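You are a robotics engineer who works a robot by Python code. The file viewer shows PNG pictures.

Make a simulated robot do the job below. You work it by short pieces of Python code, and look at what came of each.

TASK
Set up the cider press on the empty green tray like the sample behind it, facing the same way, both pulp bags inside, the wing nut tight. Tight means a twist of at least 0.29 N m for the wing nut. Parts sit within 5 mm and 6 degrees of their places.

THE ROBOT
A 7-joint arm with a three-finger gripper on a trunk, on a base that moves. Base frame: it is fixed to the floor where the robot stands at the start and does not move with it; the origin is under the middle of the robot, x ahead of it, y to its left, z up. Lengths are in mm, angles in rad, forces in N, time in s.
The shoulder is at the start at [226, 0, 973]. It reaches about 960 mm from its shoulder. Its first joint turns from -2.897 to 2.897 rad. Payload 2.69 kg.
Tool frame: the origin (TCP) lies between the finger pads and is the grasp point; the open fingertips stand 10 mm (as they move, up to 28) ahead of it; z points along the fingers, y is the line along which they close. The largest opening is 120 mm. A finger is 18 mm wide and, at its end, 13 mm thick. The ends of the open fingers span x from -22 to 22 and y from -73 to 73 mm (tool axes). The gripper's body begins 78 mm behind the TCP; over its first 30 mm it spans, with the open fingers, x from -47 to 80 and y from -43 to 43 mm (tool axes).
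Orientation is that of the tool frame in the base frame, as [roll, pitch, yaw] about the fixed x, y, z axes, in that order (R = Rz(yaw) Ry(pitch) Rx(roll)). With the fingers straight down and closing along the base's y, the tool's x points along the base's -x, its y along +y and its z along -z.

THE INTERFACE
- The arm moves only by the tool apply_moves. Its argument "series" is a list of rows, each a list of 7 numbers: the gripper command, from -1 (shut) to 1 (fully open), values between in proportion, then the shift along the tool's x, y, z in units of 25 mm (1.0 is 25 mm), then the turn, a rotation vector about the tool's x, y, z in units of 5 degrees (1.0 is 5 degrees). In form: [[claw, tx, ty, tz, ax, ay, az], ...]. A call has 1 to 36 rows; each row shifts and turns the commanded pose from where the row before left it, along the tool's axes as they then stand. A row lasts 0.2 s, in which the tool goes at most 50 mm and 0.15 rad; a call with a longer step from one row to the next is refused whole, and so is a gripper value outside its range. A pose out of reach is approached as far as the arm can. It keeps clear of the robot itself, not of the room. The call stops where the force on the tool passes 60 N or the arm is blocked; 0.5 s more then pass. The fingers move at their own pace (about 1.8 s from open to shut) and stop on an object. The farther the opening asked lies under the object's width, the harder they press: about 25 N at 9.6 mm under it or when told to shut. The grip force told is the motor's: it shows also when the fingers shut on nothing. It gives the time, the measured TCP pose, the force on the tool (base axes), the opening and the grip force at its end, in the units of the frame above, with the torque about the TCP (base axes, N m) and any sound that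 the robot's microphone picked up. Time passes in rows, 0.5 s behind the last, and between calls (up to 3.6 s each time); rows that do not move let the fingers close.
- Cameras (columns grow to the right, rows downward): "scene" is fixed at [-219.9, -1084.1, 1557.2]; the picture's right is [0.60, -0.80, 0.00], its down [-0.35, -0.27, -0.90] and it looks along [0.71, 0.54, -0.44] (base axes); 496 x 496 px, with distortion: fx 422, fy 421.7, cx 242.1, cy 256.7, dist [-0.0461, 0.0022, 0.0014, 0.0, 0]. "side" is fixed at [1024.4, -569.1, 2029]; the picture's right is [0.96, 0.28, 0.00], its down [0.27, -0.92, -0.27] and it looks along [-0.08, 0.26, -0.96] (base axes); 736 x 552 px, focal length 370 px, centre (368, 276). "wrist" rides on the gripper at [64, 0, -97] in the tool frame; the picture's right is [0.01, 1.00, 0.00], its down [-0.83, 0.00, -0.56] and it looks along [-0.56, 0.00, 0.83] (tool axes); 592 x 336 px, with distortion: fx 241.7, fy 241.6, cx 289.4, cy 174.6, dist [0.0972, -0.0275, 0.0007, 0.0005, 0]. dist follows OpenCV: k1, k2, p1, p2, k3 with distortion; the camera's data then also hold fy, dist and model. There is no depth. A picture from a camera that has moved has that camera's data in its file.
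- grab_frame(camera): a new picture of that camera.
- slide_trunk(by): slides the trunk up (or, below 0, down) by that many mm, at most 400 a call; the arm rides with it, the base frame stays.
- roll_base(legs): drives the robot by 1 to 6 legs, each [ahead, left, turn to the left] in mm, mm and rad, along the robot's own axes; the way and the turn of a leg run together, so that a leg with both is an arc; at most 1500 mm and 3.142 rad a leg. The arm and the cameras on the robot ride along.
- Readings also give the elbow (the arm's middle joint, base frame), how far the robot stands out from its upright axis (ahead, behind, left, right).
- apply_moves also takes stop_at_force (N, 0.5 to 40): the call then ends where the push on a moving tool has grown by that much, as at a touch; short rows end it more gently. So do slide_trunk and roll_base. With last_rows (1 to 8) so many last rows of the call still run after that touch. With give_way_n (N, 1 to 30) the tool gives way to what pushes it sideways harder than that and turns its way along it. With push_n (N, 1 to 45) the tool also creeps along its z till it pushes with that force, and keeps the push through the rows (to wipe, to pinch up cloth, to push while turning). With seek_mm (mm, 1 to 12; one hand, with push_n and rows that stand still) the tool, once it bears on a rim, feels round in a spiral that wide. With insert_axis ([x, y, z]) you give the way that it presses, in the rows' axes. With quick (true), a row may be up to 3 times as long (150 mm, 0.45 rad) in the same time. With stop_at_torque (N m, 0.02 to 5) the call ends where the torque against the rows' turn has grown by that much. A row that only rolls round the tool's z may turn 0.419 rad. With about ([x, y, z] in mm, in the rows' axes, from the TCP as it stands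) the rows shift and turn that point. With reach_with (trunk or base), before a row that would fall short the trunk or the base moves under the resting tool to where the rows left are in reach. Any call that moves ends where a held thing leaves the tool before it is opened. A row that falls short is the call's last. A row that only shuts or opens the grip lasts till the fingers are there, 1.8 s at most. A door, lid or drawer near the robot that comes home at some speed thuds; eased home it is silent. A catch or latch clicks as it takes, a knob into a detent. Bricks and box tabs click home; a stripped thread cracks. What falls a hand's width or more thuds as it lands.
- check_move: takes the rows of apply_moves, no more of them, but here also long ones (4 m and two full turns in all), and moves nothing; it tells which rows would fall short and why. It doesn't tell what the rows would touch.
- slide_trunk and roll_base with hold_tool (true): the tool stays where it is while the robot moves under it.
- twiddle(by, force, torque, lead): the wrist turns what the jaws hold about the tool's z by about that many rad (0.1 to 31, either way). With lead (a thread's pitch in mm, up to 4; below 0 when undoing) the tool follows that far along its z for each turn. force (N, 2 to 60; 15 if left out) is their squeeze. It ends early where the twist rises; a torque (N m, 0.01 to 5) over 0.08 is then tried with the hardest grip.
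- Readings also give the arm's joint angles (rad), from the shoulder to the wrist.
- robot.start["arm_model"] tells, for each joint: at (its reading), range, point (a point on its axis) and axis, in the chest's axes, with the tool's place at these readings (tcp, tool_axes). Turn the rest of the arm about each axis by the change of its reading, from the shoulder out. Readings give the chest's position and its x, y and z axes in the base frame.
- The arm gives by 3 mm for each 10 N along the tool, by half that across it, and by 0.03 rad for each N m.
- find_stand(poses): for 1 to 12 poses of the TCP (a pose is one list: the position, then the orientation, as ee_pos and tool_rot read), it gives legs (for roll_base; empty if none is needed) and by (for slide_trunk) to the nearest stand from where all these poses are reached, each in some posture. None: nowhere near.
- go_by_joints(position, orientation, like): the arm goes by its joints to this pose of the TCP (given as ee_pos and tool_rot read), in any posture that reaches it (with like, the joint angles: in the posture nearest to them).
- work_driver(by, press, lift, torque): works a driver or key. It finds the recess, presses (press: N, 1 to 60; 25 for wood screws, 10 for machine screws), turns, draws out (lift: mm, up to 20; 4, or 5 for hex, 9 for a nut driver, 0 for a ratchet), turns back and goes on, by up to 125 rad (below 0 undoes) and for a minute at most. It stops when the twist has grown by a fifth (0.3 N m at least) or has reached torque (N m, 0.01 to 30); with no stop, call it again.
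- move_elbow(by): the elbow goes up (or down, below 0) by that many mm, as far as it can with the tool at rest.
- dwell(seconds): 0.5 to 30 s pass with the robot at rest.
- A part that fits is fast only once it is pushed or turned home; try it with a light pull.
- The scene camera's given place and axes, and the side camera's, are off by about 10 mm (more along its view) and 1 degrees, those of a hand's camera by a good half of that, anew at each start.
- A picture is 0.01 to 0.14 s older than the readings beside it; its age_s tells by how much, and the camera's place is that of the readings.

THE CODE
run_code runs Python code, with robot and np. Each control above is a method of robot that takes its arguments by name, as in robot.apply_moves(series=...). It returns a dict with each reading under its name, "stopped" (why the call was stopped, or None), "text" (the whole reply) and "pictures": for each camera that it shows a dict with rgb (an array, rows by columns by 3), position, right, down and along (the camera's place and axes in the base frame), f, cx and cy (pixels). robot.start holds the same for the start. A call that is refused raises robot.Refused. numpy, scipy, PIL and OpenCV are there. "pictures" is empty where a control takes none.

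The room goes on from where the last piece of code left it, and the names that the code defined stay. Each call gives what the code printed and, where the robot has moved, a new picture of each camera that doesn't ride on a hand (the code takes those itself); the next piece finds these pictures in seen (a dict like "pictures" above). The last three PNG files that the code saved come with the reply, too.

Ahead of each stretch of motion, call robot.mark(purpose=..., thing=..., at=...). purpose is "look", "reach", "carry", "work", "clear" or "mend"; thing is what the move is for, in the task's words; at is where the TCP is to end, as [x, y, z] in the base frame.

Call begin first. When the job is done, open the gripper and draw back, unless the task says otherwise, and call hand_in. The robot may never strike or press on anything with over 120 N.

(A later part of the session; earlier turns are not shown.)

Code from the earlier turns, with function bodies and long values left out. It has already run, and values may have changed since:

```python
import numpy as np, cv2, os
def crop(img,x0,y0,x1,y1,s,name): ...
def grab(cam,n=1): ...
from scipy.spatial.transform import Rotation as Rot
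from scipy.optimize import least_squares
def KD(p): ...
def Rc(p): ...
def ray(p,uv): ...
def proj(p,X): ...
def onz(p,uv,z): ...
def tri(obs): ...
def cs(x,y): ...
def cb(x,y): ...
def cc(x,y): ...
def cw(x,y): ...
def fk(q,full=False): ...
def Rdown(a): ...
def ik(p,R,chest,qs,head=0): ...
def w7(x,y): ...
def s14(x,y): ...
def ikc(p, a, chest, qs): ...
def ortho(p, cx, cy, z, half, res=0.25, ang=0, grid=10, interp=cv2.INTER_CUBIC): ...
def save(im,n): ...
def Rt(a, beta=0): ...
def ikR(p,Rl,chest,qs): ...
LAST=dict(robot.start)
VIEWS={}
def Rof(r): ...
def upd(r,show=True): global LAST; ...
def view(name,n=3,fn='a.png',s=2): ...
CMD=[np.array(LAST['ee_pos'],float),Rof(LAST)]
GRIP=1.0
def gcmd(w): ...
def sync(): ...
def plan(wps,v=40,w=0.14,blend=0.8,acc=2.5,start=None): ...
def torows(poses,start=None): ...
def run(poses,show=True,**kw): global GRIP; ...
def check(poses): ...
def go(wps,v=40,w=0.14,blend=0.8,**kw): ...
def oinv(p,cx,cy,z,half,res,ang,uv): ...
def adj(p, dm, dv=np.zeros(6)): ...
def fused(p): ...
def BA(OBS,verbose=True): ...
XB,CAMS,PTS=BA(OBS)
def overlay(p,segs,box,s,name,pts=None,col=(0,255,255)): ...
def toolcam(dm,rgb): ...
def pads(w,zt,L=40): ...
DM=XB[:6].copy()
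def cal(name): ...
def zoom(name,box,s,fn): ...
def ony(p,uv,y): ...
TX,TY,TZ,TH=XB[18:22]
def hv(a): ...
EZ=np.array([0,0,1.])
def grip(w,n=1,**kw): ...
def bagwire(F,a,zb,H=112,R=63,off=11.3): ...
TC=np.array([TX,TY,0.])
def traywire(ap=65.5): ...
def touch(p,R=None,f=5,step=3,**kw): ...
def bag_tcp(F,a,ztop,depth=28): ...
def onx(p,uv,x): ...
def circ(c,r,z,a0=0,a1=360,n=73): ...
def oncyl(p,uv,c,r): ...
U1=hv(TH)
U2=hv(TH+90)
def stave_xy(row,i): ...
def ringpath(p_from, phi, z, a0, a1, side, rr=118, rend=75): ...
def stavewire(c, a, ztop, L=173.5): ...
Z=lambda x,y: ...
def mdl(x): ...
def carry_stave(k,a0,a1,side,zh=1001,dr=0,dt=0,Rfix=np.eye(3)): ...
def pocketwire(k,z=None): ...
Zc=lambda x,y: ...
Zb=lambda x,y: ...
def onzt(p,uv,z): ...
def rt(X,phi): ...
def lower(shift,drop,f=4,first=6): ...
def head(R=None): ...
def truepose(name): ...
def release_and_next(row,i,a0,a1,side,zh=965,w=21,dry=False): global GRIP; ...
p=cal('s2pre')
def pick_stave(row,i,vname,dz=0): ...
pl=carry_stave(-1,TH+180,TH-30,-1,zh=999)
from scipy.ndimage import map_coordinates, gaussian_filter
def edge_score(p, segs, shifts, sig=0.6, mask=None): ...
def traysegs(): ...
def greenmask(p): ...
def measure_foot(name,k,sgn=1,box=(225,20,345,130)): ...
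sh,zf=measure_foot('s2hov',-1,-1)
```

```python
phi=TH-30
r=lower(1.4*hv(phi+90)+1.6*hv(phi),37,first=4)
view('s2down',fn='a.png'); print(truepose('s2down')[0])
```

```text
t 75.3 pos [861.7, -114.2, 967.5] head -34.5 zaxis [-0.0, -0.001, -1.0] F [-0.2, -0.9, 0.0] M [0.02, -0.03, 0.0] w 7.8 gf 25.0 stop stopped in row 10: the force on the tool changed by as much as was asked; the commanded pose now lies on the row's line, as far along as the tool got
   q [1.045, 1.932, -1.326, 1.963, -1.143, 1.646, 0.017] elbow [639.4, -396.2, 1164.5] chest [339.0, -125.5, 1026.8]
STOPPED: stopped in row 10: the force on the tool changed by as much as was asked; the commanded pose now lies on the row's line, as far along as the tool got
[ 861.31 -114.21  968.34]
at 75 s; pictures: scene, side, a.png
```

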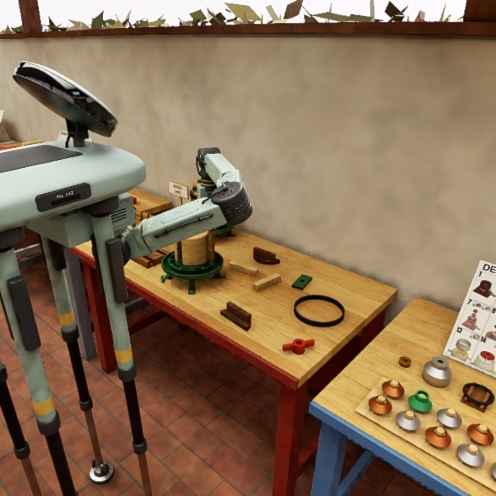

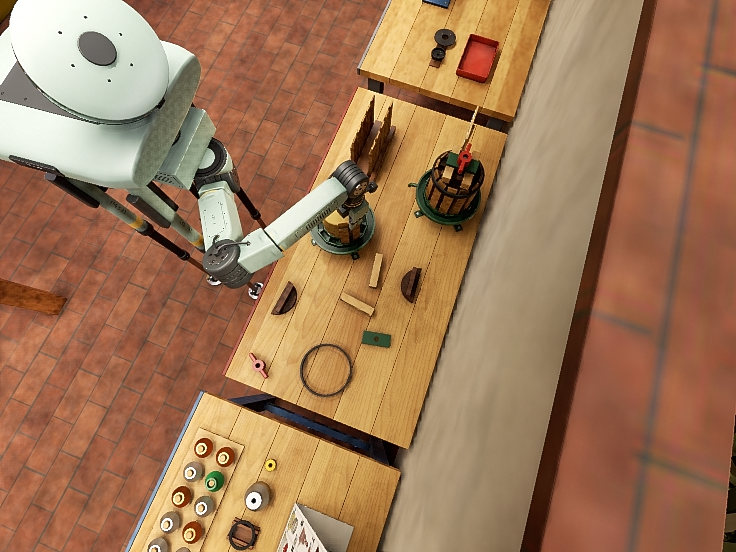

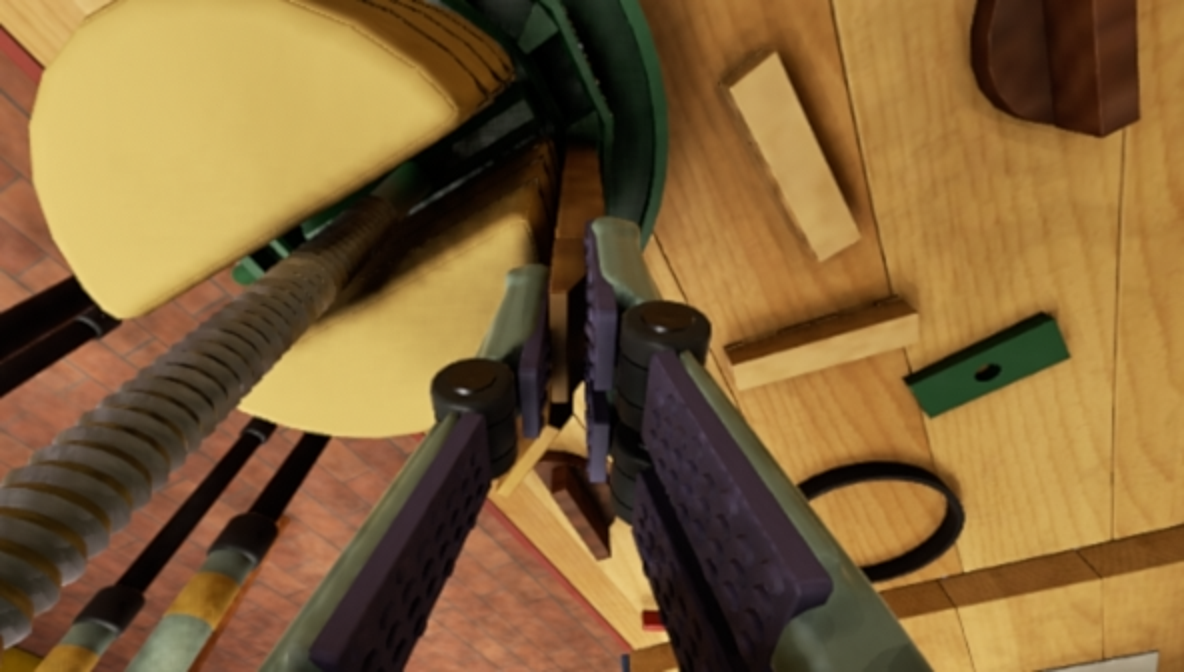

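```python
chest=np.array([338.6,-125.2,1028.2])
def segd(P,a,b):
    t=np.clip((P-a)@(b-a)/((b-a)@(b-a)),0,1); return np.linalg.norm(a+t*(b-a)-P)
top=TC+EZ*1040.6
for q2 in (1.84,1.95):
  for i in range(6):
    for row in (0,1):
        pl_=stave_xy(row,i)-4*U1+EZ*915-chest; Rl=Rt(TH)
        f=lambda q:np.r_[fk(q)[0]-pl_,300*Rot.from_matrix(Rl.T@fk(q)[1]).as_rotvec(),100*(q[1]-q2)]
        s=least_squares(f,[.3,q2,-1.4,1.8,-1.2,1.6,0]); pts=fk(s.x,True)[2]+chest
        print(q2,row,i,'elbow',pts[3],'d elbow %.0f upper %.0f fore %.0f'%(np.linalg.norm(pts[3]-top),segd(top,pts[1],pts[3]),segd(top,pts[3],pts[5])),'q4 %.2f'%s.x[3])
Sx=grab('scene',3); VIEWS['tmp']=Sx; q=adj(Sx,XB[12:18]); pts=fk(np.array(LAST['joint angles']),True)[2]+np.array(LAST['chest position'])
e=pts[3]; rr,dd=Rc(q)[0],Rc(q)[1]
overlay(q,[[pts[1],pts[3],pts[5]]]+[[e+r_*(np.cos(t)*rr+np.sin(t)*dd) for t in np.linspace(0,6.3,30)] for r_ in(50,70)],(110,130,290,290),6,'a.png');
```

```text
1.84 0 0 elbow [ 774.05 -214.88 1129.58] d elbow 169 upper 166 fore 102 q4 2.02
1.84 1 0 elbow [ 774.54 -215.05 1127.79] d elbow 168 upper 165 fore 96 q4 1.83
1.84 0 1 elbow [ 783.41 -168.83 1128.44] d elbow 131 upper 130 fore 96 q4 1.90
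1.84 1 1 elbow [ 783.73 -170.05 1126.79] d elbow 131 upper 129 fore 92 q4 1.72
1.84 0 2 elbow [ 786.49 -122.93 1127.26] d elbow 101 upper 101 fore 91 q4 1.77
1.84 1 2 elbow [ 786.94 -124.04 1125.68] d elbow 100 upper 100 fore 89 q4 1.59
1.84 0 3 elbow [ 783.52  -77.15 1126.  ] d elbow 87 upper 87 fore 87 q4 1.63
1.84 1 3 elbow [ 783.93  -76.93 1124.42] d elbow 86 upper 86 fore 86 q4 1.44
1.84 0 4 elbow [ 774.31  -31.13 1124.61] d elbow 98 upper 98 fore 98 q4 1.46
1.84 1 4 elbow [ 773.95  -28.17 1122.89] d elbow 98 upper 98 fore 98 q4 1.26
1.84 0 5 elbow [ 757.92   15.89 1122.94] d elbow 129 upper 128 fore 129 q4 1.27
1.84 1 5 elbow [ 754.96   23.73 1120.81] d elbow 135 upper 133 fore 135 q4 1.05
1.95 0 0 elbow [ 761.24 -215.19 1164.77] d elbow 193 upper 187 fore 124 q4 2.02
1.95 1 0 elbow [ 762.73 -213.27 1162.48] d elbow 189 upper 184 fore 117 q4 1.83
1.95 0 1 elbow [ 771.2  -169.46 1163.33] d elbow 159 upper 156 fore 123 q4 1.90
1.95 1 1 elbow [ 772.2  -168.62 1161.13] d elbow 156 upper 154 fore 118 q4 1.72
1.95 0 2 elbow [ 774.76 -123.67 1161.77] d elbow 134 upper 132 fore 123 q4 1.77
1.95 1 2 elbow [ 775.61 -122.75 1159.58] d elbow 131 upper 130 fore 119 q4 1.59
1.95 0 3 elbow [ 772.09  -77.8  1160.03] d elbow 123 upper 122 fore 123 q4 1.63
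1.95 1 3 elbow [ 772.67  -75.56 1157.73] d elbow 121 upper 120 fore 120 q4 1.44
1.95 0 4 elbow [ 762.97  -31.52 1158.01] d elbow 131 upper 129 fore 131 q4 1.46
1.95 1 4 elbow [ 762.52  -26.46 1155.37] d elbow 130 upper 129 fore 130 q4 1.26
1.95 0 5 elbow [ 746.36   15.99 1155.45] d elbow 156 upper 153 fore 156 q4 1.27
1.95 1 5 elbow [ 742.91   26.23 1151.93] d elbow 161 upper 158 fore 161 q4 1.05
at 75 s; pictures: a.png
```

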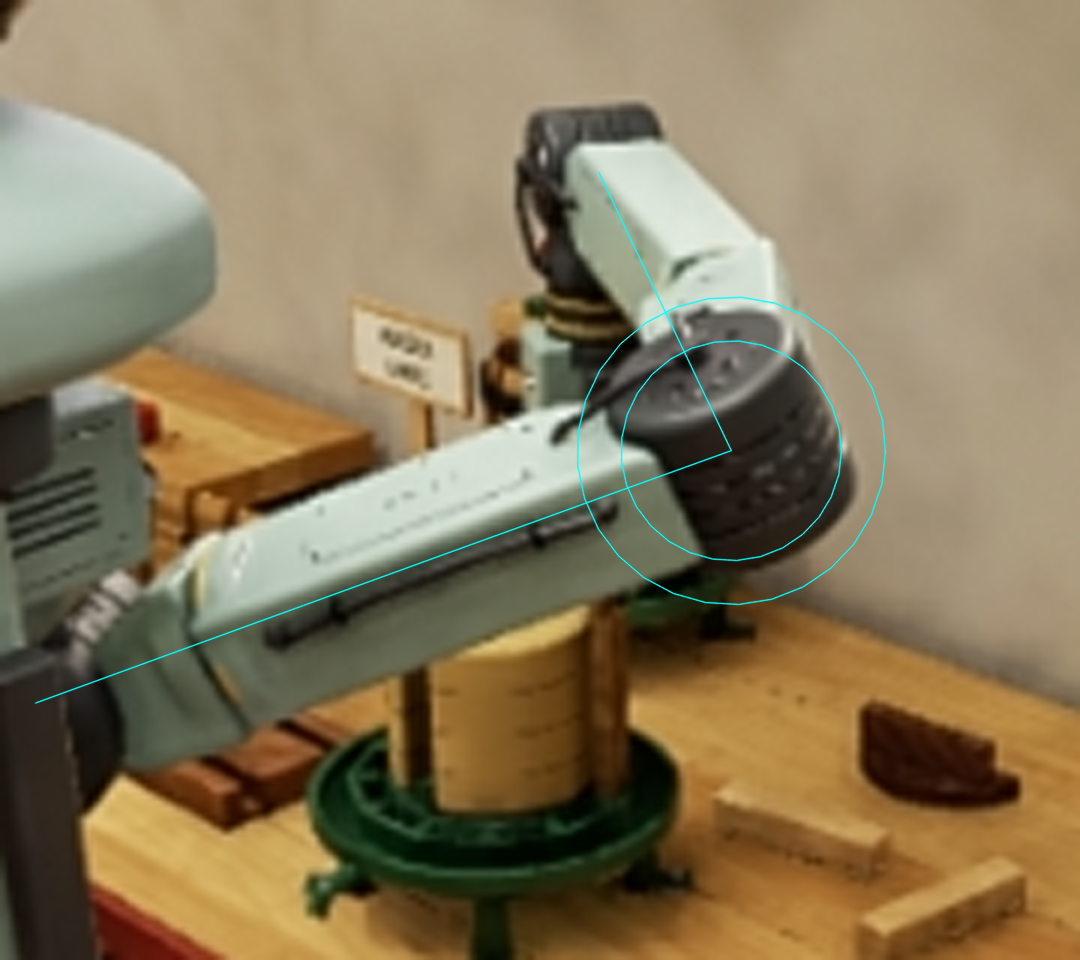

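```python
def measure_foot(name,k,sgn=1,box=(225,20,345,130)):
    p=cal(name); phi=TH+30*k; er=hv(phi); et=hv(phi+90)
    gr=np.arange(-2.5,2.51,0.25); sh=[a*er+b*et for a in gr for b in gr]
    sc,n=edge_score(p,traysegs(),sh,mask=greenmask(p)); off=sh[int(np.argmax(sc))]
    q=dict(p); q['position']=p['position']-off
    im=p['rgb'].astype(np.float32); ch=im[...,0]-im[...,1]
    tcam=toolcam(DM,None); u=proj(tcam,[14.5,-3.5*sgn,165.]); c=int(round(u[0])); r0=int(round(u[1]))
    col=ch[r0-9:r0+10,c-2:c+3].mean(1); cr_=im[r0-9:r0+10,c-2:c+3,0].mean(1)
    j=int(np.argmax(col>0.5*col[-5:].mean())); lo=max(j-3,0); jj=lo+int(np.argmin(cr_[lo:j+2])); half=0.5*(cr_[jj]+cr_[j+1:j+4].mean())
    while cr_[jj+1]<half and jj<16: jj+=1
    row=r0-9+jj+(half-cr_[jj])/(cr_[jj+1]-cr_[jj])
    rr=int(round(row))+3; line=im[rr-1:rr+2,c-14:c+15,0].mean(0); lch=ch[rr-1:rr+2,c-14:c+15].mean(0); step=-sgn; i=14
    while lch[i+step]>0.3*lch[12:17].mean() and 3<i<25: i+=step
    bg=min(line[i+step],line[i+2*step],line[i+3*step]); i-=2*step; h=0.5*(bg+line[i])
    while line[i+step]>h and 1<i<27: i+=step
    co=c-14+i+step*(line[i]-h)/(line[i]-line[i+step])
    zf=q['position'][2]-97.6-165
    e=rt(onz(q,[c,row],zf),phi); dz=(rr-row)/(proj(tcam,[14.5,-3.5*sgn,155.])[1]-u[1])*10
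    ro=rt(onz(q,[co,rr],zf+dz),phi)[0]; rc=ro-6.65; tcn=e[1]+sgn*14.9
    print('tray offset r,t',np.round([off@er,off@et],2),'n',n,'| foot centre r %.2f t %.2f z %.1f'%(rc,tcn,zf),'| px row %.1f col %.1f'%(row,co))
    foot=[[TC+r*er+e[1]*et+EZ*zf for r in (rc-6.5,rc+6.5)]]
    overlay(q,[[a,b] for a,b,_ in traysegs()]+foot,box,7,'b.png')
    return (75.2-rc)*er-tcn*et,zf
def elbow_clear(dq2=-0.06):
    q=np.array(LAST['joint angles']); q[1]+=dq2; pts=fk(q,True)[2]+np.array(LAST['chest position'])
    return min(segd(top,pts[1],pts[3]),segd(top,pts[3],pts[5]))
def pick_stave(row,i,vname,dz=0):
    tp,tR=truepose(vname); CMD[0]=CMD[0]+(tp-CMD[0])*[0.6,0.7,1.0]
    g=stave_xy(row,i)-4*U1+EZ*(915.4+dz)
    pl=plan([(g+EZ*36,None,None,14),(g,None,16,22)],blend=0.5)
    return run(pl+[(g,CMD[1],-1)])
def cycle(prev,n,row,i,a_prev,side_prev,k,a1,side):
    CMD[0]=truepose(prev)[0]
    r=release_and_next(row,i,a_prev,TH,side_prev)
    if r['stopped']: return
    view('s%dpre'%n,fn=None); ec=elbow_clear(); print('elbow clearance %.0f'%ec)
    if ec<80: print('elbow low, pausing'); return
    return cycle2(n,row,i,k,a1,side)
def cycle2(n,row,i,k,a1,side):
    r=pick_stave(row,i,'s%dpre'%n); view('s%dgrip'%n,fn='c.png',s=1)
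    if r['stopped'] or not 7.2<r['grip_width']<8.6: print('check the grip'); return
    tp=truepose('s%dgrip'%n)[0]; print('grip z %.1f'%tp[2])
    pl=carry_stave(k,TH,a1,side,zh=1000); c=check(pl)
    if 'every row' not in c: print(c); return
    robot.mark(purpose='carry',thing='stave',at=(TC+72.6*hv(TH+30*k)+EZ*968).tolist())
    r=run(pl)
    if r['stopped']: return
    view('s%dhov'%n,fn='a.png'); out=measure_foot('s%dhov'%n,k); print(out); return out
res=cycle('s2down',3,0,1,TH-30,-1,-3,TH+90,1)
```

```text
NOTE ['mean force: [0.13, -0.29, 0.46]', "joints allow a turn about the tool's z of: [2.967, -3.142]"]
t 79.4 pos [772.6, 191.0, 961.9] head -4.6 zaxis [-0.006, -0.004, -1.0] F [0.4, 0.6, 0.2] M [-0.02, -0.02, 0.02] w 21.1 gf 0.1 stop None
   q [0.232, 1.913, -1.379, 1.843, -1.183, 1.658, 0.18] elbow [775.8, -166.5, 1154.0] chest [339.1, -125.6, 1026.4]
   err [ 0.99 -0.97 -3.1 ] rot err deg [-0.2   0.34  0.1 ]
   NOTE ["joints allow a turn about the tool's z of: [2.793, -3.142]"]
elbow clearance 106
t 81.4 pos [772.6, 193.0, 915.8] head -4.7 zaxis [-0.006, -0.004, -1.0] F [0.4, -0.8, -0.3] M [0.02, -0.01, 0.02] w 8.1 gf 25.5 stop None
   q [0.232, 1.861, -1.452, 1.892, -1.253, 1.592, 0.201] elbow [782.2, -169.7, 1132.7] chest [339.1, -125.5, 1026.4]
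   err [0.99 1.03 0.4 ] rot err deg [-0.2   0.34 -0.02]
   NOTE ["joints allow a turn about the tool's z of: [2.793, -3.142]"]
grip z 915.6
t 85.6 pos [796.1, -144.3, 1003.0] head 85.1 zaxis [-0.006, -0.0, -1.0] F [0.0, 1.0, -0.4] M [0.0, 0.01, -0.02] w 8.1 gf 24.9 stop None
   q [1.213, 1.892, -1.133, 2.11, -1.058, 1.759, -2.032] elbow [589.2, -425.1, 1153.4] chest [339.1, -125.6, 1026.6]
   err [0.13 1.66 3.  ] rot err deg [-0.    0.35 -0.18]
   NOTE ["joints allow a turn about the tool's z of: [0.698, -1.047]"]
tray offset r,t [-0.5  1. ] n 182 | foot centre r 74.58 t -0.58 z 838.0 | px row 68.5 col 277.2
(array([ 0.53, -0.66,  0.  ]), np.float64(838.0308031044573))
at 86 s; pictures: scene, side, c.png, a.png, b.png
```

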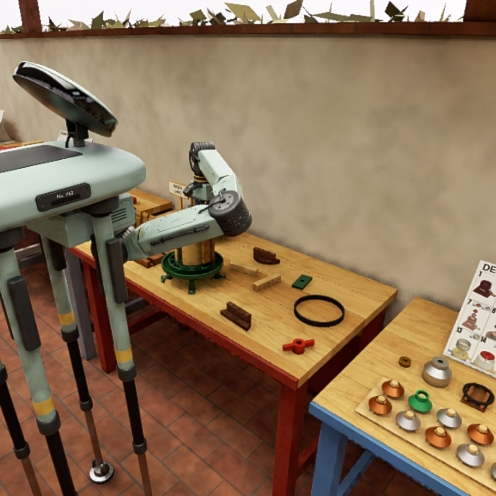

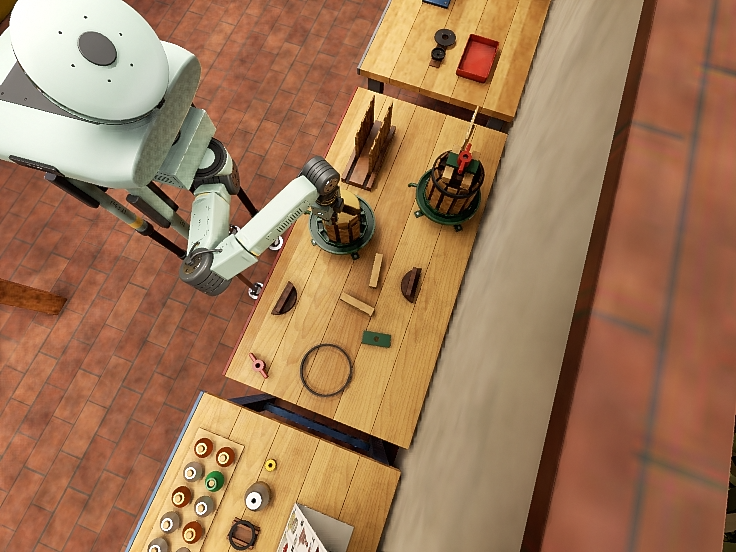

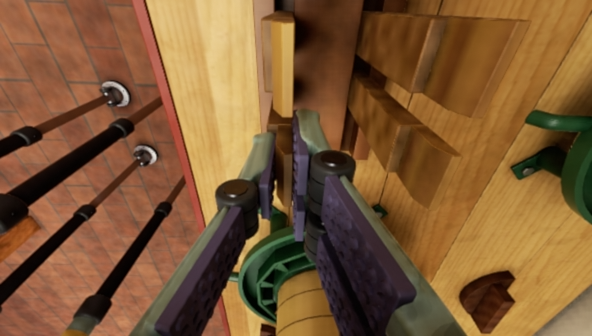

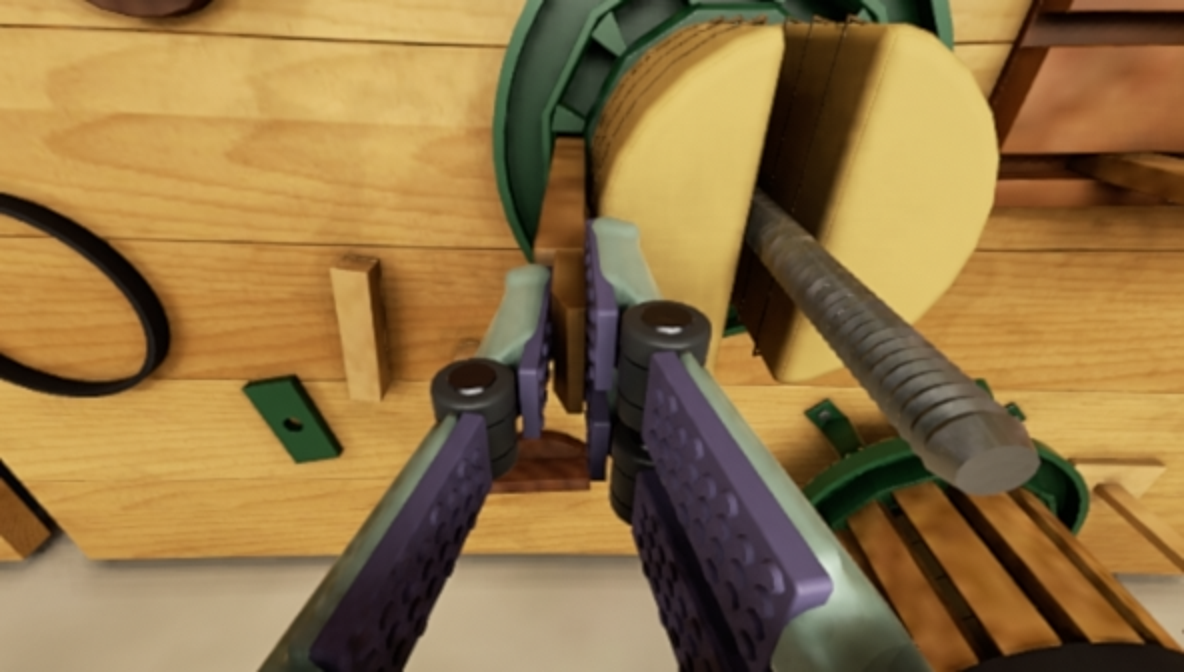

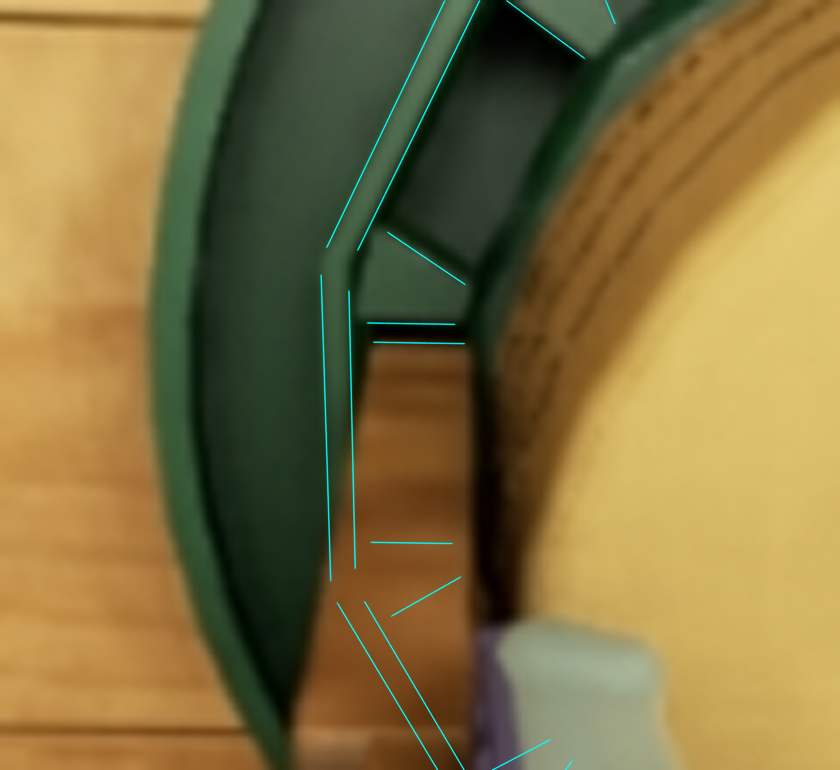

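```python
def seat(n,res):
    sh,zf=res; drop=zf-803+4.5
    r=lower(sh,drop,first=min(6,zf-TZ-4))
    view('s%ddown'%n,fn=None); z=truepose('s%ddown'%n)[0][2]; print('seated z %.1f'%z)
    ok=bool(r['stopped']) and 965.5<z<970.5
    if not ok: view('s%ddown'%n,fn='a.png'); print('NOT SEATED AS EXPECTED')
    return ok
if seat(3,res): res=cycle('s3down',4,1,1,TH+90,1,-4,TH+60,1)
```

```text
t 86.8 pos [796.3, -146.1, 998.2] head 85.0 zaxis [-0.006, -0.0, -1.0] F [0.9, 0.3, 0.7] M [0.04, 0.0, 0.02] w 8.1 gf 24.5 stop stopped in row 3: the force on the tool changed by as much as was asked; the commanded pose now lies on the row's line, as far along as the tool got
   q [1.213, 1.887, -1.141, 2.112, -1.066, 1.756, -2.033] elbow [588.6, -430.3, 1155.1] chest [339.0, -125.5, 1026.6]
STOPPED: stopped in row 3: the force on the tool changed by as much as was asked; the commanded pose now lies on the row's line, as far along as the tool got
seated z 998.2
NOT SEATED AS EXPECTED
at 87 s; pictures: scene, side, a.png
```

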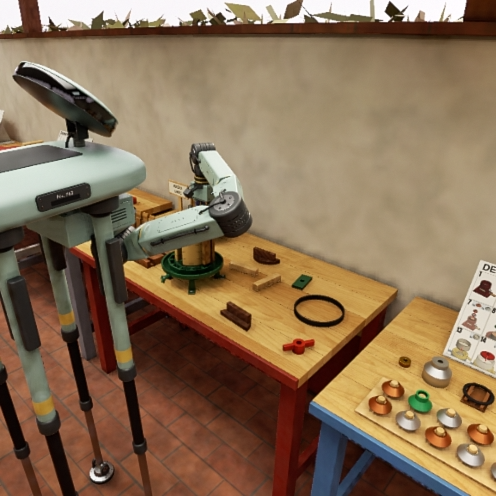

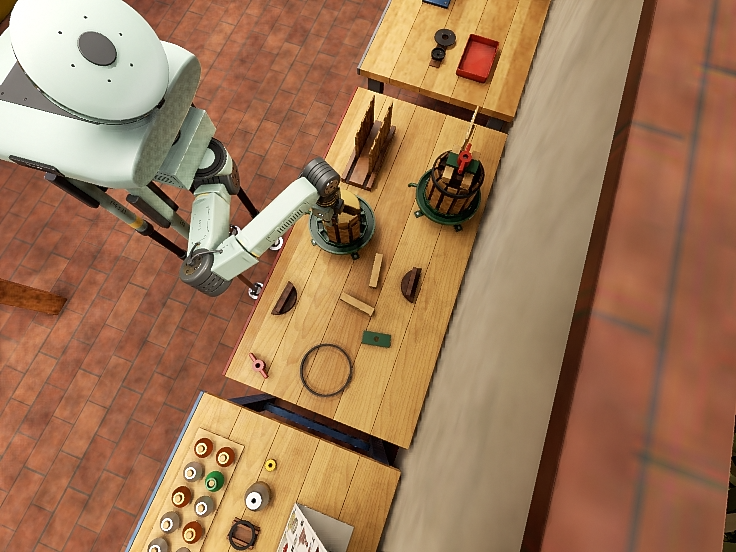

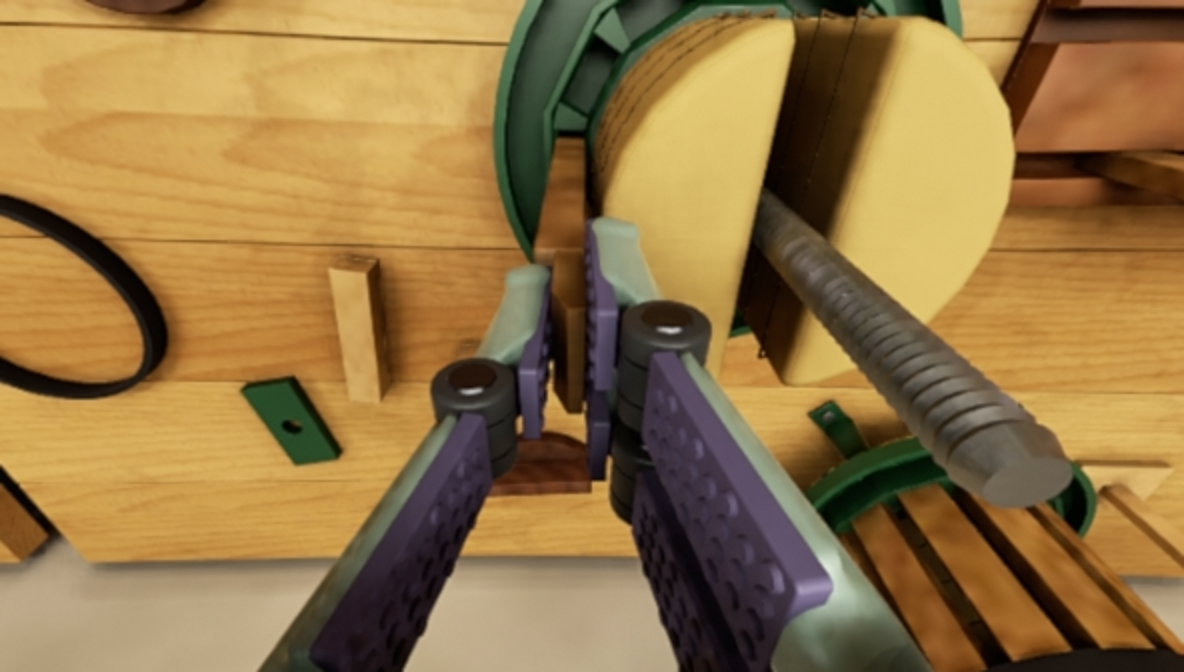

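```python
p=cal('s2down'); phi=TH-90
print('neighbour top ends in this pocket frame',rt(onz(p,cw(502,494),976.5),phi),rt(onz(p,cw(553,430),976.5),phi))
print('hand',rt(truepose('s3down')[0],phi))
Pn=TC+68.7*hv(TH-60)
overlay(p,stavewire(Pn,TH+120,976.5),(215,180,315,270),10,'a.png')
Dn=grab('side',3); overlay(adj(Dn,XB[6:12]),stavewire(Pn,TH+120,976.5),(300,185,380,260),12,'b.png');
print(measure_foot('s3down',-3))
```

```text
neighbour top ends in this pocket frame [ 66.71  23.83 976.5 ] [ 52.95  48.35 976.5 ]
hand [ 73.04   0.59 998.24]
tray offset r,t [0.5 0.5] n 161 | foot centre r 75.48 t 0.81 z 833.6 | px row 68.4 col 277.3
(array([-0.79,  0.35, -0.  ]), np.float64(833.6308159012484))
at 87 s; pictures: a.png, b.png
```

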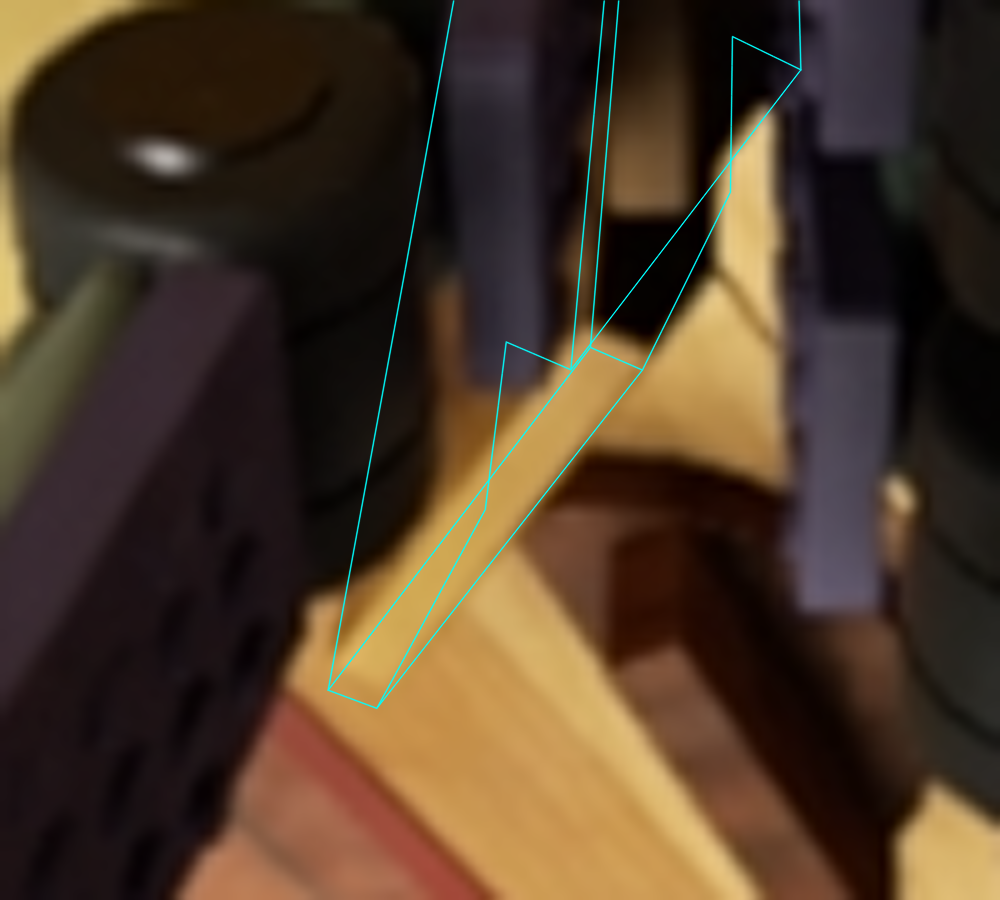

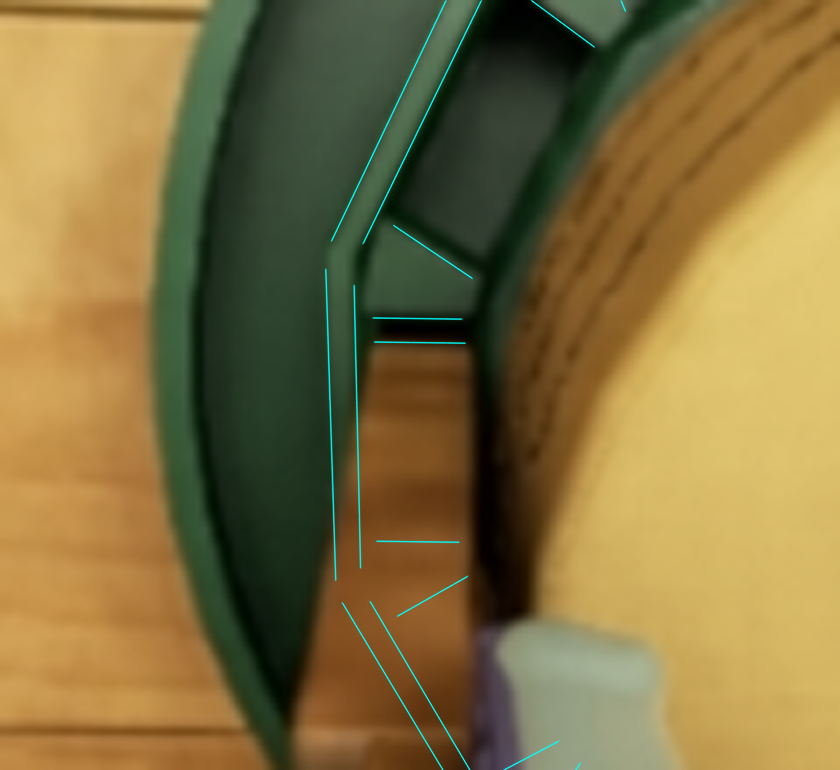

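```python
def lean_pose(p,R,dtop,arm=165):
    # turn the hand about the foot so that the TCP shifts by dtop (horizontal)
    ax=np.cross(EZ,dtop); Rm=Rot.from_rotvec(ax/arm).as_matrix(); return p+dtop,Rm@R
def lower2(shift,dtop,drop,first=6,f=4,lift=0):
    p0=CMD[0].copy(); R0=CMD[1].copy(); ps=[]
    for fr,dz in ([(0.5,-lift),(1,-lift),(1,first)] if lift else [(0.7,first*0.4),(1,first)]):
        p,R=lean_pose(p0+shift*fr-EZ*dz,R0,dtop*fr); ps.append((p,R,GRIP))
    n=int(np.ceil((drop-first)/4.5)); p,R,_=ps[-1]
    ps+=[(p-EZ*((drop-first)*(i+1)/n),R,GRIP) for i in range(n)]
    return run(ps,stop_at_force=f)
phi=TH-90; er=hv(phi); et=hv(phi+90)
robot.mark(purpose='mend',thing='stave',at=(TC+72.6*er+EZ*968).tolist())
r=lower2(-0.6*et-0.2*er,-4.0*et-1.5*er,35,first=3,lift=1.5)
view('s3down',fn='a.png'); print(rt(truepose('s3down')[0],phi))
```

```text
t 89.7 pos [792.4, -145.3, 968.0] head 85.1 zaxis [0.019, -0.011, -1.0] F [0.4, -0.1, 1.5] M [0.03, -0.1, 0.02] w 8.1 gf 25.1 stop stopped in row 11: the force on the tool changed by as much as was asked; the commanded pose now lies on the row's line, as far along as the tool got
   q [1.232, 1.848, -1.18, 2.199, -1.138, 1.705, -2.0] elbow [584.6, -432.7, 1138.5] chest [339.0, -125.6, 1026.6]
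STOPPED: stopped in row 11: the force on the tool changed by as much as was asked; the commanded pose now lies on the row's line, as far along as the tool got
[ 72.35  -3.96 968.07]
at 90 s; pictures: scene, side, a.png
```

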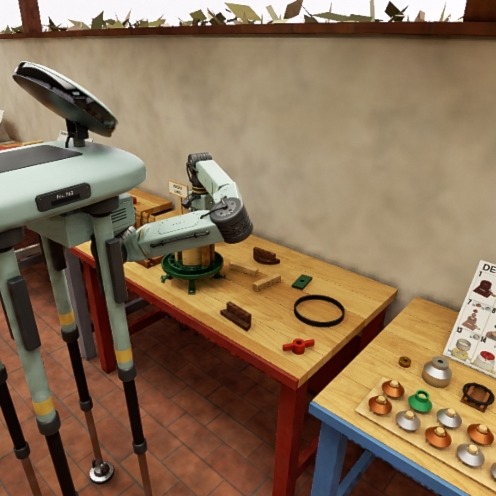

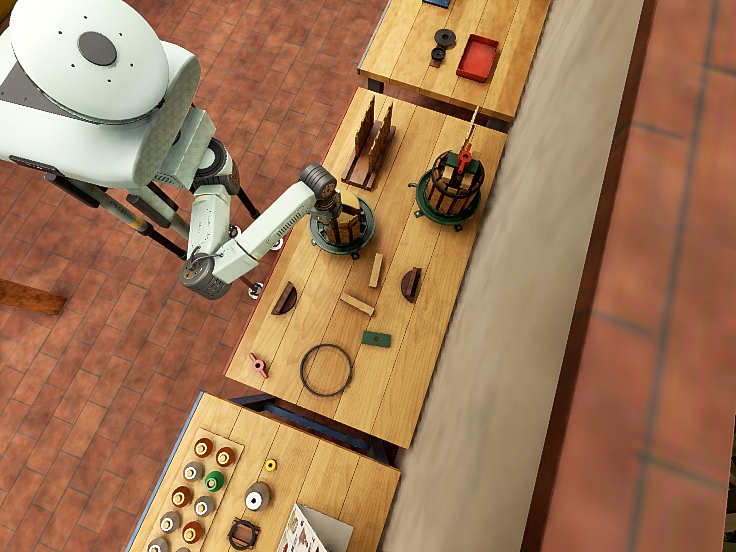

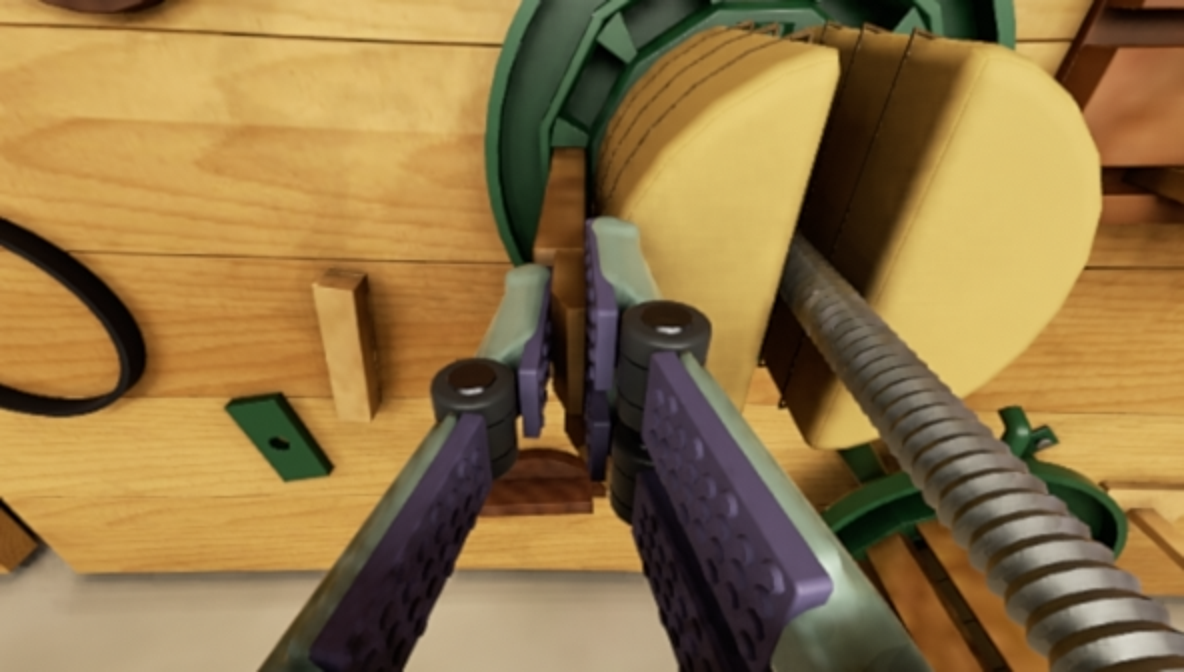

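```python
GOFF=4.8
N0=np.array([771.8,144.6,0.])+GOFF*U2
import inspect
_mf=measure_foot
def measure_foot(name,k,sgn=1,box=(225,20,345,130),xf=10.5):
    p=cal(name); phi=TH+30*k; er=hv(phi); et=hv(phi+90)
    gr=np.arange(-2.5,2.51,0.25); sh=[a*er+b*et for a in gr for b in gr]
    sc,n=edge_score(p,traysegs(),sh,mask=greenmask(p)); off=sh[int(np.argmax(sc))]
    q=dict(p); q['position']=p['position']-off
    im=p['rgb'].astype(np.float32); ch=im[...,0]-im[...,1]
    tcam=toolcam(DM,None); u=proj(tcam,[xf,-3.5*sgn,165.]); c=int(round(u[0])); r0=int(round(u[1]))
    col=ch[r0-9:r0+10,c-2:c+3].mean(1); cr_=im[r0-9:r0+10,c-2:c+3,0].mean(1)
    j=int(np.argmax(col>0.5*col[-5:].mean())); lo=max(j-3,0); jj=lo+int(np.argmin(cr_[lo:j+2])); half=0.5*(cr_[jj]+cr_[j+1:j+4].mean())
    while cr_[jj+1]<half and jj<16: jj+=1
    row=r0-9+jj+(half-cr_[jj])/(cr_[jj+1]-cr_[jj])
    rr=int(round(row))+3; line=im[rr-1:rr+2,c-14:c+15,0].mean(0); lch=ch[rr-1:rr+2,c-14:c+15].mean(0); step=-sgn; i=14
    while lch[i+step]>0.3*lch[12:17].mean() and 3<i<25: i+=step
    bg=min(line[i+step],line[i+2*step],line[i+3*step]); i-=2*step; h=0.5*(bg+line[i])
    while line[i+step]>h and 1<i<27: i+=step
    co=c-14+i+step*(line[i]-h)/(line[i]-line[i+step])
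    zf=q['position'][2]-97.6-165
    e=rt(onz(q,[c,row],zf),phi); dz=(rr-row)/(proj(tcam,[xf,-3.5*sgn,155.])[1]-u[1])*10
    ro=rt(onz(q,[co,rr],zf+dz),phi)[0]; rc=ro-6.65; tcn=e[1]+sgn*14.9
    hand=rt(truepose(name)[0]-0.5*off,phi)
    print('tray offset r,t',np.round([off@er,off@et],2),'n',n,'| foot centre r %.2f t %.2f z %.1f'%(rc,tcn,zf),'| px row %.1f col %.1f'%(row,co),'| hand',hand)
    foot=[[TC+r*er+e[1]*et+EZ*zf for r in (rc-6.5,rc+6.5)]]
    overlay(q,[[a,b] for a,b,_ in traysegs()]+foot,box,7,'b.png')
    hr,ht=hand[0]+75.2-rc,hand[1]-tcn
    return (75.2-rc)*er-tcn*et,zf,min(0,72.6-hr)*er+min(0,-4.3-ht)*et
def cycle2(n,row,i,k,a1,side):
    r=pick_stave(row,i,'s%dpre'%n); view('s%dgrip'%n,fn='c.png',s=1)
    if r['stopped'] or not 7.0<r['grip_width']<8.6: print('check the grip'); return
    tp=truepose('s%dgrip'%n)[0]; print('grip z %.1f'%tp[2])
    pl=carry_stave(k,TH,a1,side,zh=999.5,dt=GOFF); c=check(pl)
    if 'every row' not in c: print(c); return
    robot.mark(purpose='carry',thing='stave',at=(TC+72.6*hv(TH+30*k)+EZ*968).tolist())
    r=run(pl)
    if r['stopped']: return
    view('s%dhov'%n,fn='a.png'); out=measure_foot('s%dhov'%n,k); print(out); return out
def seat(n,res):
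    sh,zf,dtop=res; drop=zf-803+4.5
    r=lower2(sh,dtop,drop,first=min(5,zf-TZ-5))
    view('s%ddown'%n,fn=None); z=truepose('s%ddown'%n)[0][2]; print('seated z %.1f'%z)
    ok=bool(r['stopped']) and 965.5<z<970.5
    if not ok: view('s%ddown'%n,fn='a.png'); print('NOT SEATED AS EXPECTED')
    return ok
res=cycle('s3down',4,1,1,TH+90,1,-4,TH+60,1)
```

```text
NOTE ['mean force: [0.28, 0.07, 0.98]', "joints allow a turn about the tool's z of: [1.047, -1.047]"]
t 94.4 pos [841.3, 191.8, 964.7] head -4.7 zaxis [-0.001, -0.006, -1.0] F [0.1, 0.4, -0.6] M [0.01, -0.04, 0.03] w 21.2 gf 0.0 stop None
   q [0.22, 1.965, -1.484, 1.646, -1.169, 1.628, -0.028] elbow [770.4, -159.7, 1166.3] chest [338.4, -125.8, 1026.2]
   err [-0.46  2.01 -0.3 ] rot err deg [-0.34  0.06 -0.02]
   NOTE ["joints allow a turn about the tool's z of: [3.142, -2.967]"]
elbow clearance 115
t 96.5 pos [843.7, 188.1, 914.8] head -4.7 zaxis [0.001, -0.006, -1.0] F [0.0, 0.2, 1.3] M [-0.02, 0.01, 0.02] w 8.0 gf 25.0 stop None
   q [0.23, 1.908, -1.545, 1.705, -1.234, 1.557, -0.007] elbow [779.0, -167.0, 1146.6] chest [338.3, -125.8, 1026.2]
   err [ 1.94 -1.69 -0.6 ] rot err deg [-0.35 -0.06 -0.02]
   NOTE ["joints allow a turn about the tool's z of: [3.142, -2.967]"]
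grip z 914.7
t 100.4 pos [756.1, -129.3, 998.3] head 55.6 zaxis [0.002, -0.006, -1.0] F [0.2, 0.3, -1.1] M [0.02, 0.0, 0.04] w 8.0 gf 25.5 stop None
   q [1.253, 1.901, -1.075, 2.234, -1.007, 1.731, -1.422] elbow [574.0, -432.7, 1160.8] chest [338.4, -125.7, 1026.6]
   err [-0.55  1.24 -1.2 ] rot err deg [-0.33 -0.12  0.32]
   NOTE ["joints allow a turn about the tool's z of: [0.524, -1.745]"]
tray offset r,t [-0.5 -0.5] n 193 | foot centre r 76.34 t -0.60 z 832.8 | px row 70.6 col 276.6 | hand [ 72.06  -5.51 998.11]
(array([1.14, 0.6 , 0.  ]), np.float64(832.7864277795644), array([ 0., -0.,  0.]))
at 100 s; pictures: scene, side, c.png, a.png, b.png
```

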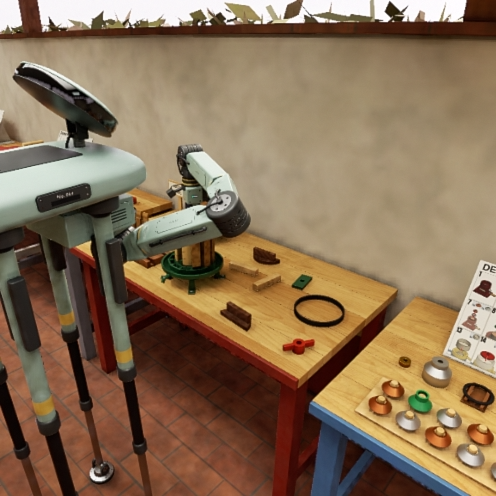

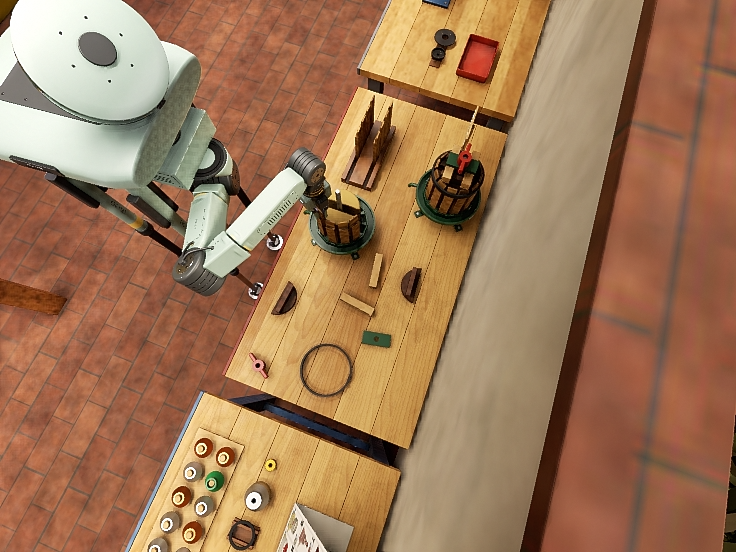

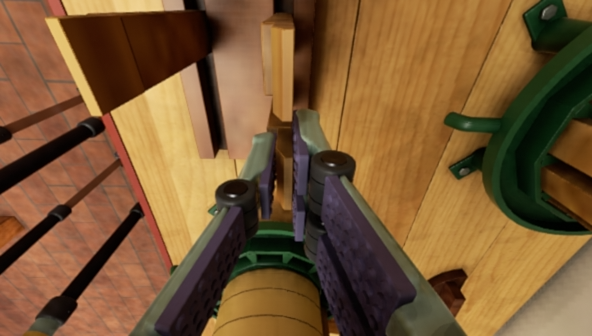

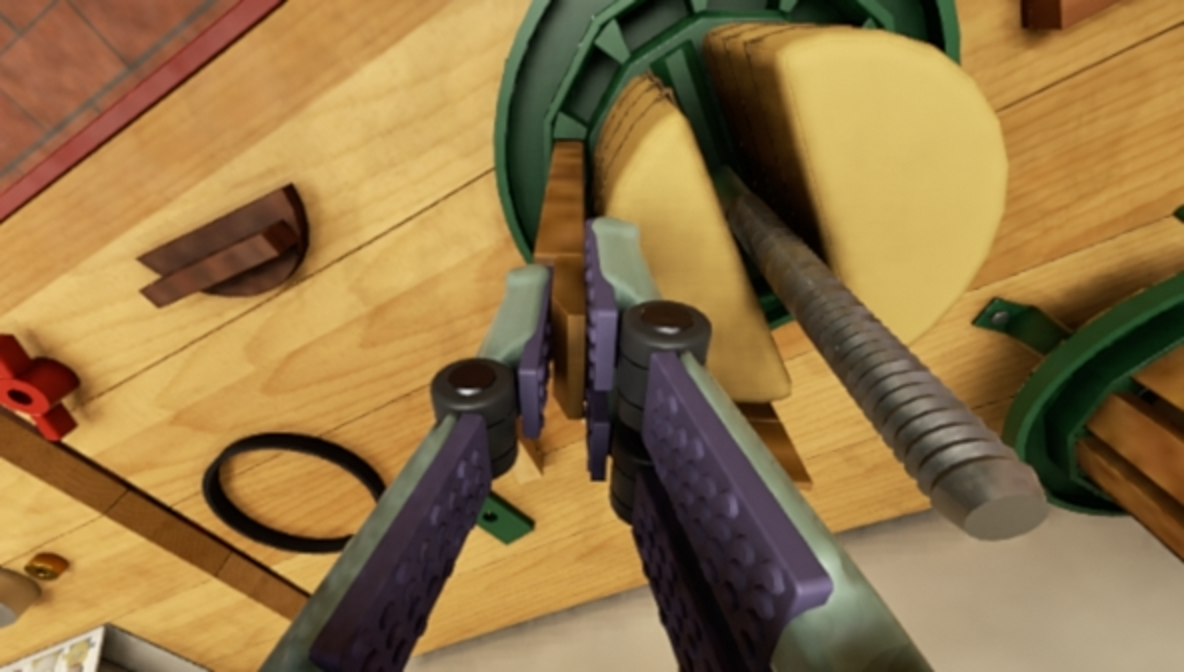

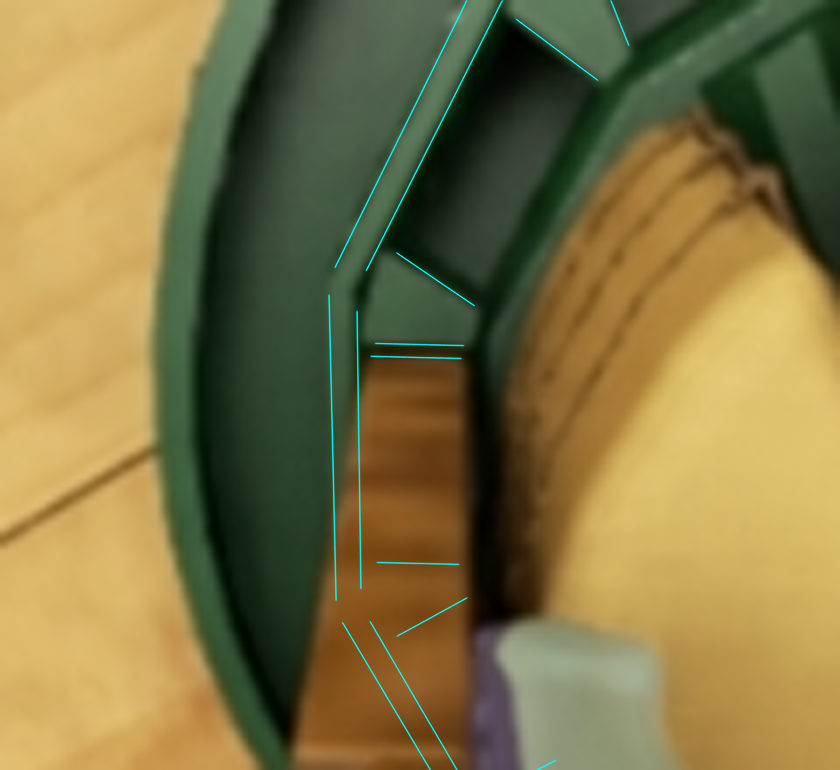

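```python
ZH=1000.5
def cycle2(n,row,i,k,a1,side):
    r=pick_stave(row,i,'s%dpre'%n,dz=0.3); view('s%dgrip'%n,fn=None)
    if r['stopped'] or not 7.0<r['grip_width']<8.6: print('check the grip'); view('x',fn='c.png'); return
    tp=truepose('s%dgrip'%n)[0]; print('grip z %.1f'%tp[2])
    pl=carry_stave(k,TH,a1,side,zh=ZH,dt=GOFF); c=check(pl)
    if 'every row' not in c: print(c); return
    robot.mark(purpose='carry',thing='stave',at=(TC+72.6*hv(TH+30*k)+EZ*968).tolist())
    r=run(pl)
    if r['stopped']: return
    view('s%dhov'%n,fn='a.png'); out=measure_foot('s%dhov'%n,k); print(out); return out
if seat(4,res): res=cycle('s4down',5,0,2,TH+60,1,-5,TH+30,1)
```

```text
t 103.2 pos [758.6, -129.8, 966.3] head 55.5 zaxis [0.0, -0.003, -1.0] F [0.5, 0.0, 1.0] M [-0.02, -0.03, 0.02] w 8.0 gf 25.3 stop stopped in row 10: the force on the tool changed by as much as was asked; the commanded pose now lies on the row's line, as far along as the tool got
   q [1.258, 1.868, -1.147, 2.285, -1.07, 1.677, -1.415] elbow [579.2, -438.5, 1146.9] chest [338.6, -126.4, 1028.9]
STOPPED: stopped in row 10: the force on the tool changed by as much as was asked; the commanded pose now lies on the row's line, as far along as the tool got
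seated z 966.8
   NOTE ['mean force: [0.08, -0.27, 1.63]', "joints allow a turn about the tool's z of: [0.698, -1.745]"]
t 107.1 pos [778.5, 241.2, 966.4] head -4.9 zaxis [-0.004, 0.0, -1.0] F [-0.1, 0.9, 0.0] M [-0.01, 0.02, -0.02] w 21.5 gf 0.0 stop None
   q [0.094, 1.941, -1.443, 1.698, -1.183, 1.641, 0.164] elbow [776.7, -119.7, 1163.5] chest [338.6, -126.2, 1029.3]
   err [ 2.71 -0.2   1.4 ] rot err deg [ 0.02  0.21 -0.19]
   NOTE ["joints allow a turn about the tool's z of: [2.793, -3.142]"]
elbow clearance 110
t 109.2 pos [774.8, 242.8, 915.1] head -4.9 zaxis [-0.003, 0.002, -1.0] F [0.6, -0.2, 1.9] M [0.0, -0.01, 0.02] w 7.9 gf 24.6 stop None
   q [0.094, 1.871, -1.503, 1.761, -1.26, 1.576, 0.199] elbow [786.1, -120.6, 1137.0] chest [338.6, -126.4, 1028.7]
   err [-0.99  1.4  -0.6 ] rot err deg [ 0.13  0.2  -0.19]
   NOTE ["joints allow a turn about the tool's z of: [2.793, -3.142]"]
grip z 915.2
t 113.1 pos [734.8, -102.1, 998.5] head 25.2 zaxis [0.002, -0.0, -1.0] F [-0.7, -0.4, -0.2] M [0.0, -0.01, -0.02] w 7.9 gf 25.1 stop None
   q [1.168, 1.845, -1.018, 2.293, -0.99, 1.773, -0.74] elbow [603.7, -426.5, 1144.3] chest [338.7, -126.4, 1028.7]
   err [ 0.55 -1.84 -2.  ] rot err deg [-0.01 -0.11 -0.05]
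   NOTE ["joints allow a turn about the tool's z of: [0.873, -2.269]"]
tray offset r,t [-0.5   0.25] n 190 | foot centre r 76.66 t 2.56 z 833.5 | px row 73.5 col 277.6 | hand [ 73.81  -3.89 998.57]
(array([ 0.22,  2.94, -0.  ]), np.float64(833.5178649835744), array([ 0., -0.,  0.]))
at 113 s; pictures: scene, side, a.png, b.png
```

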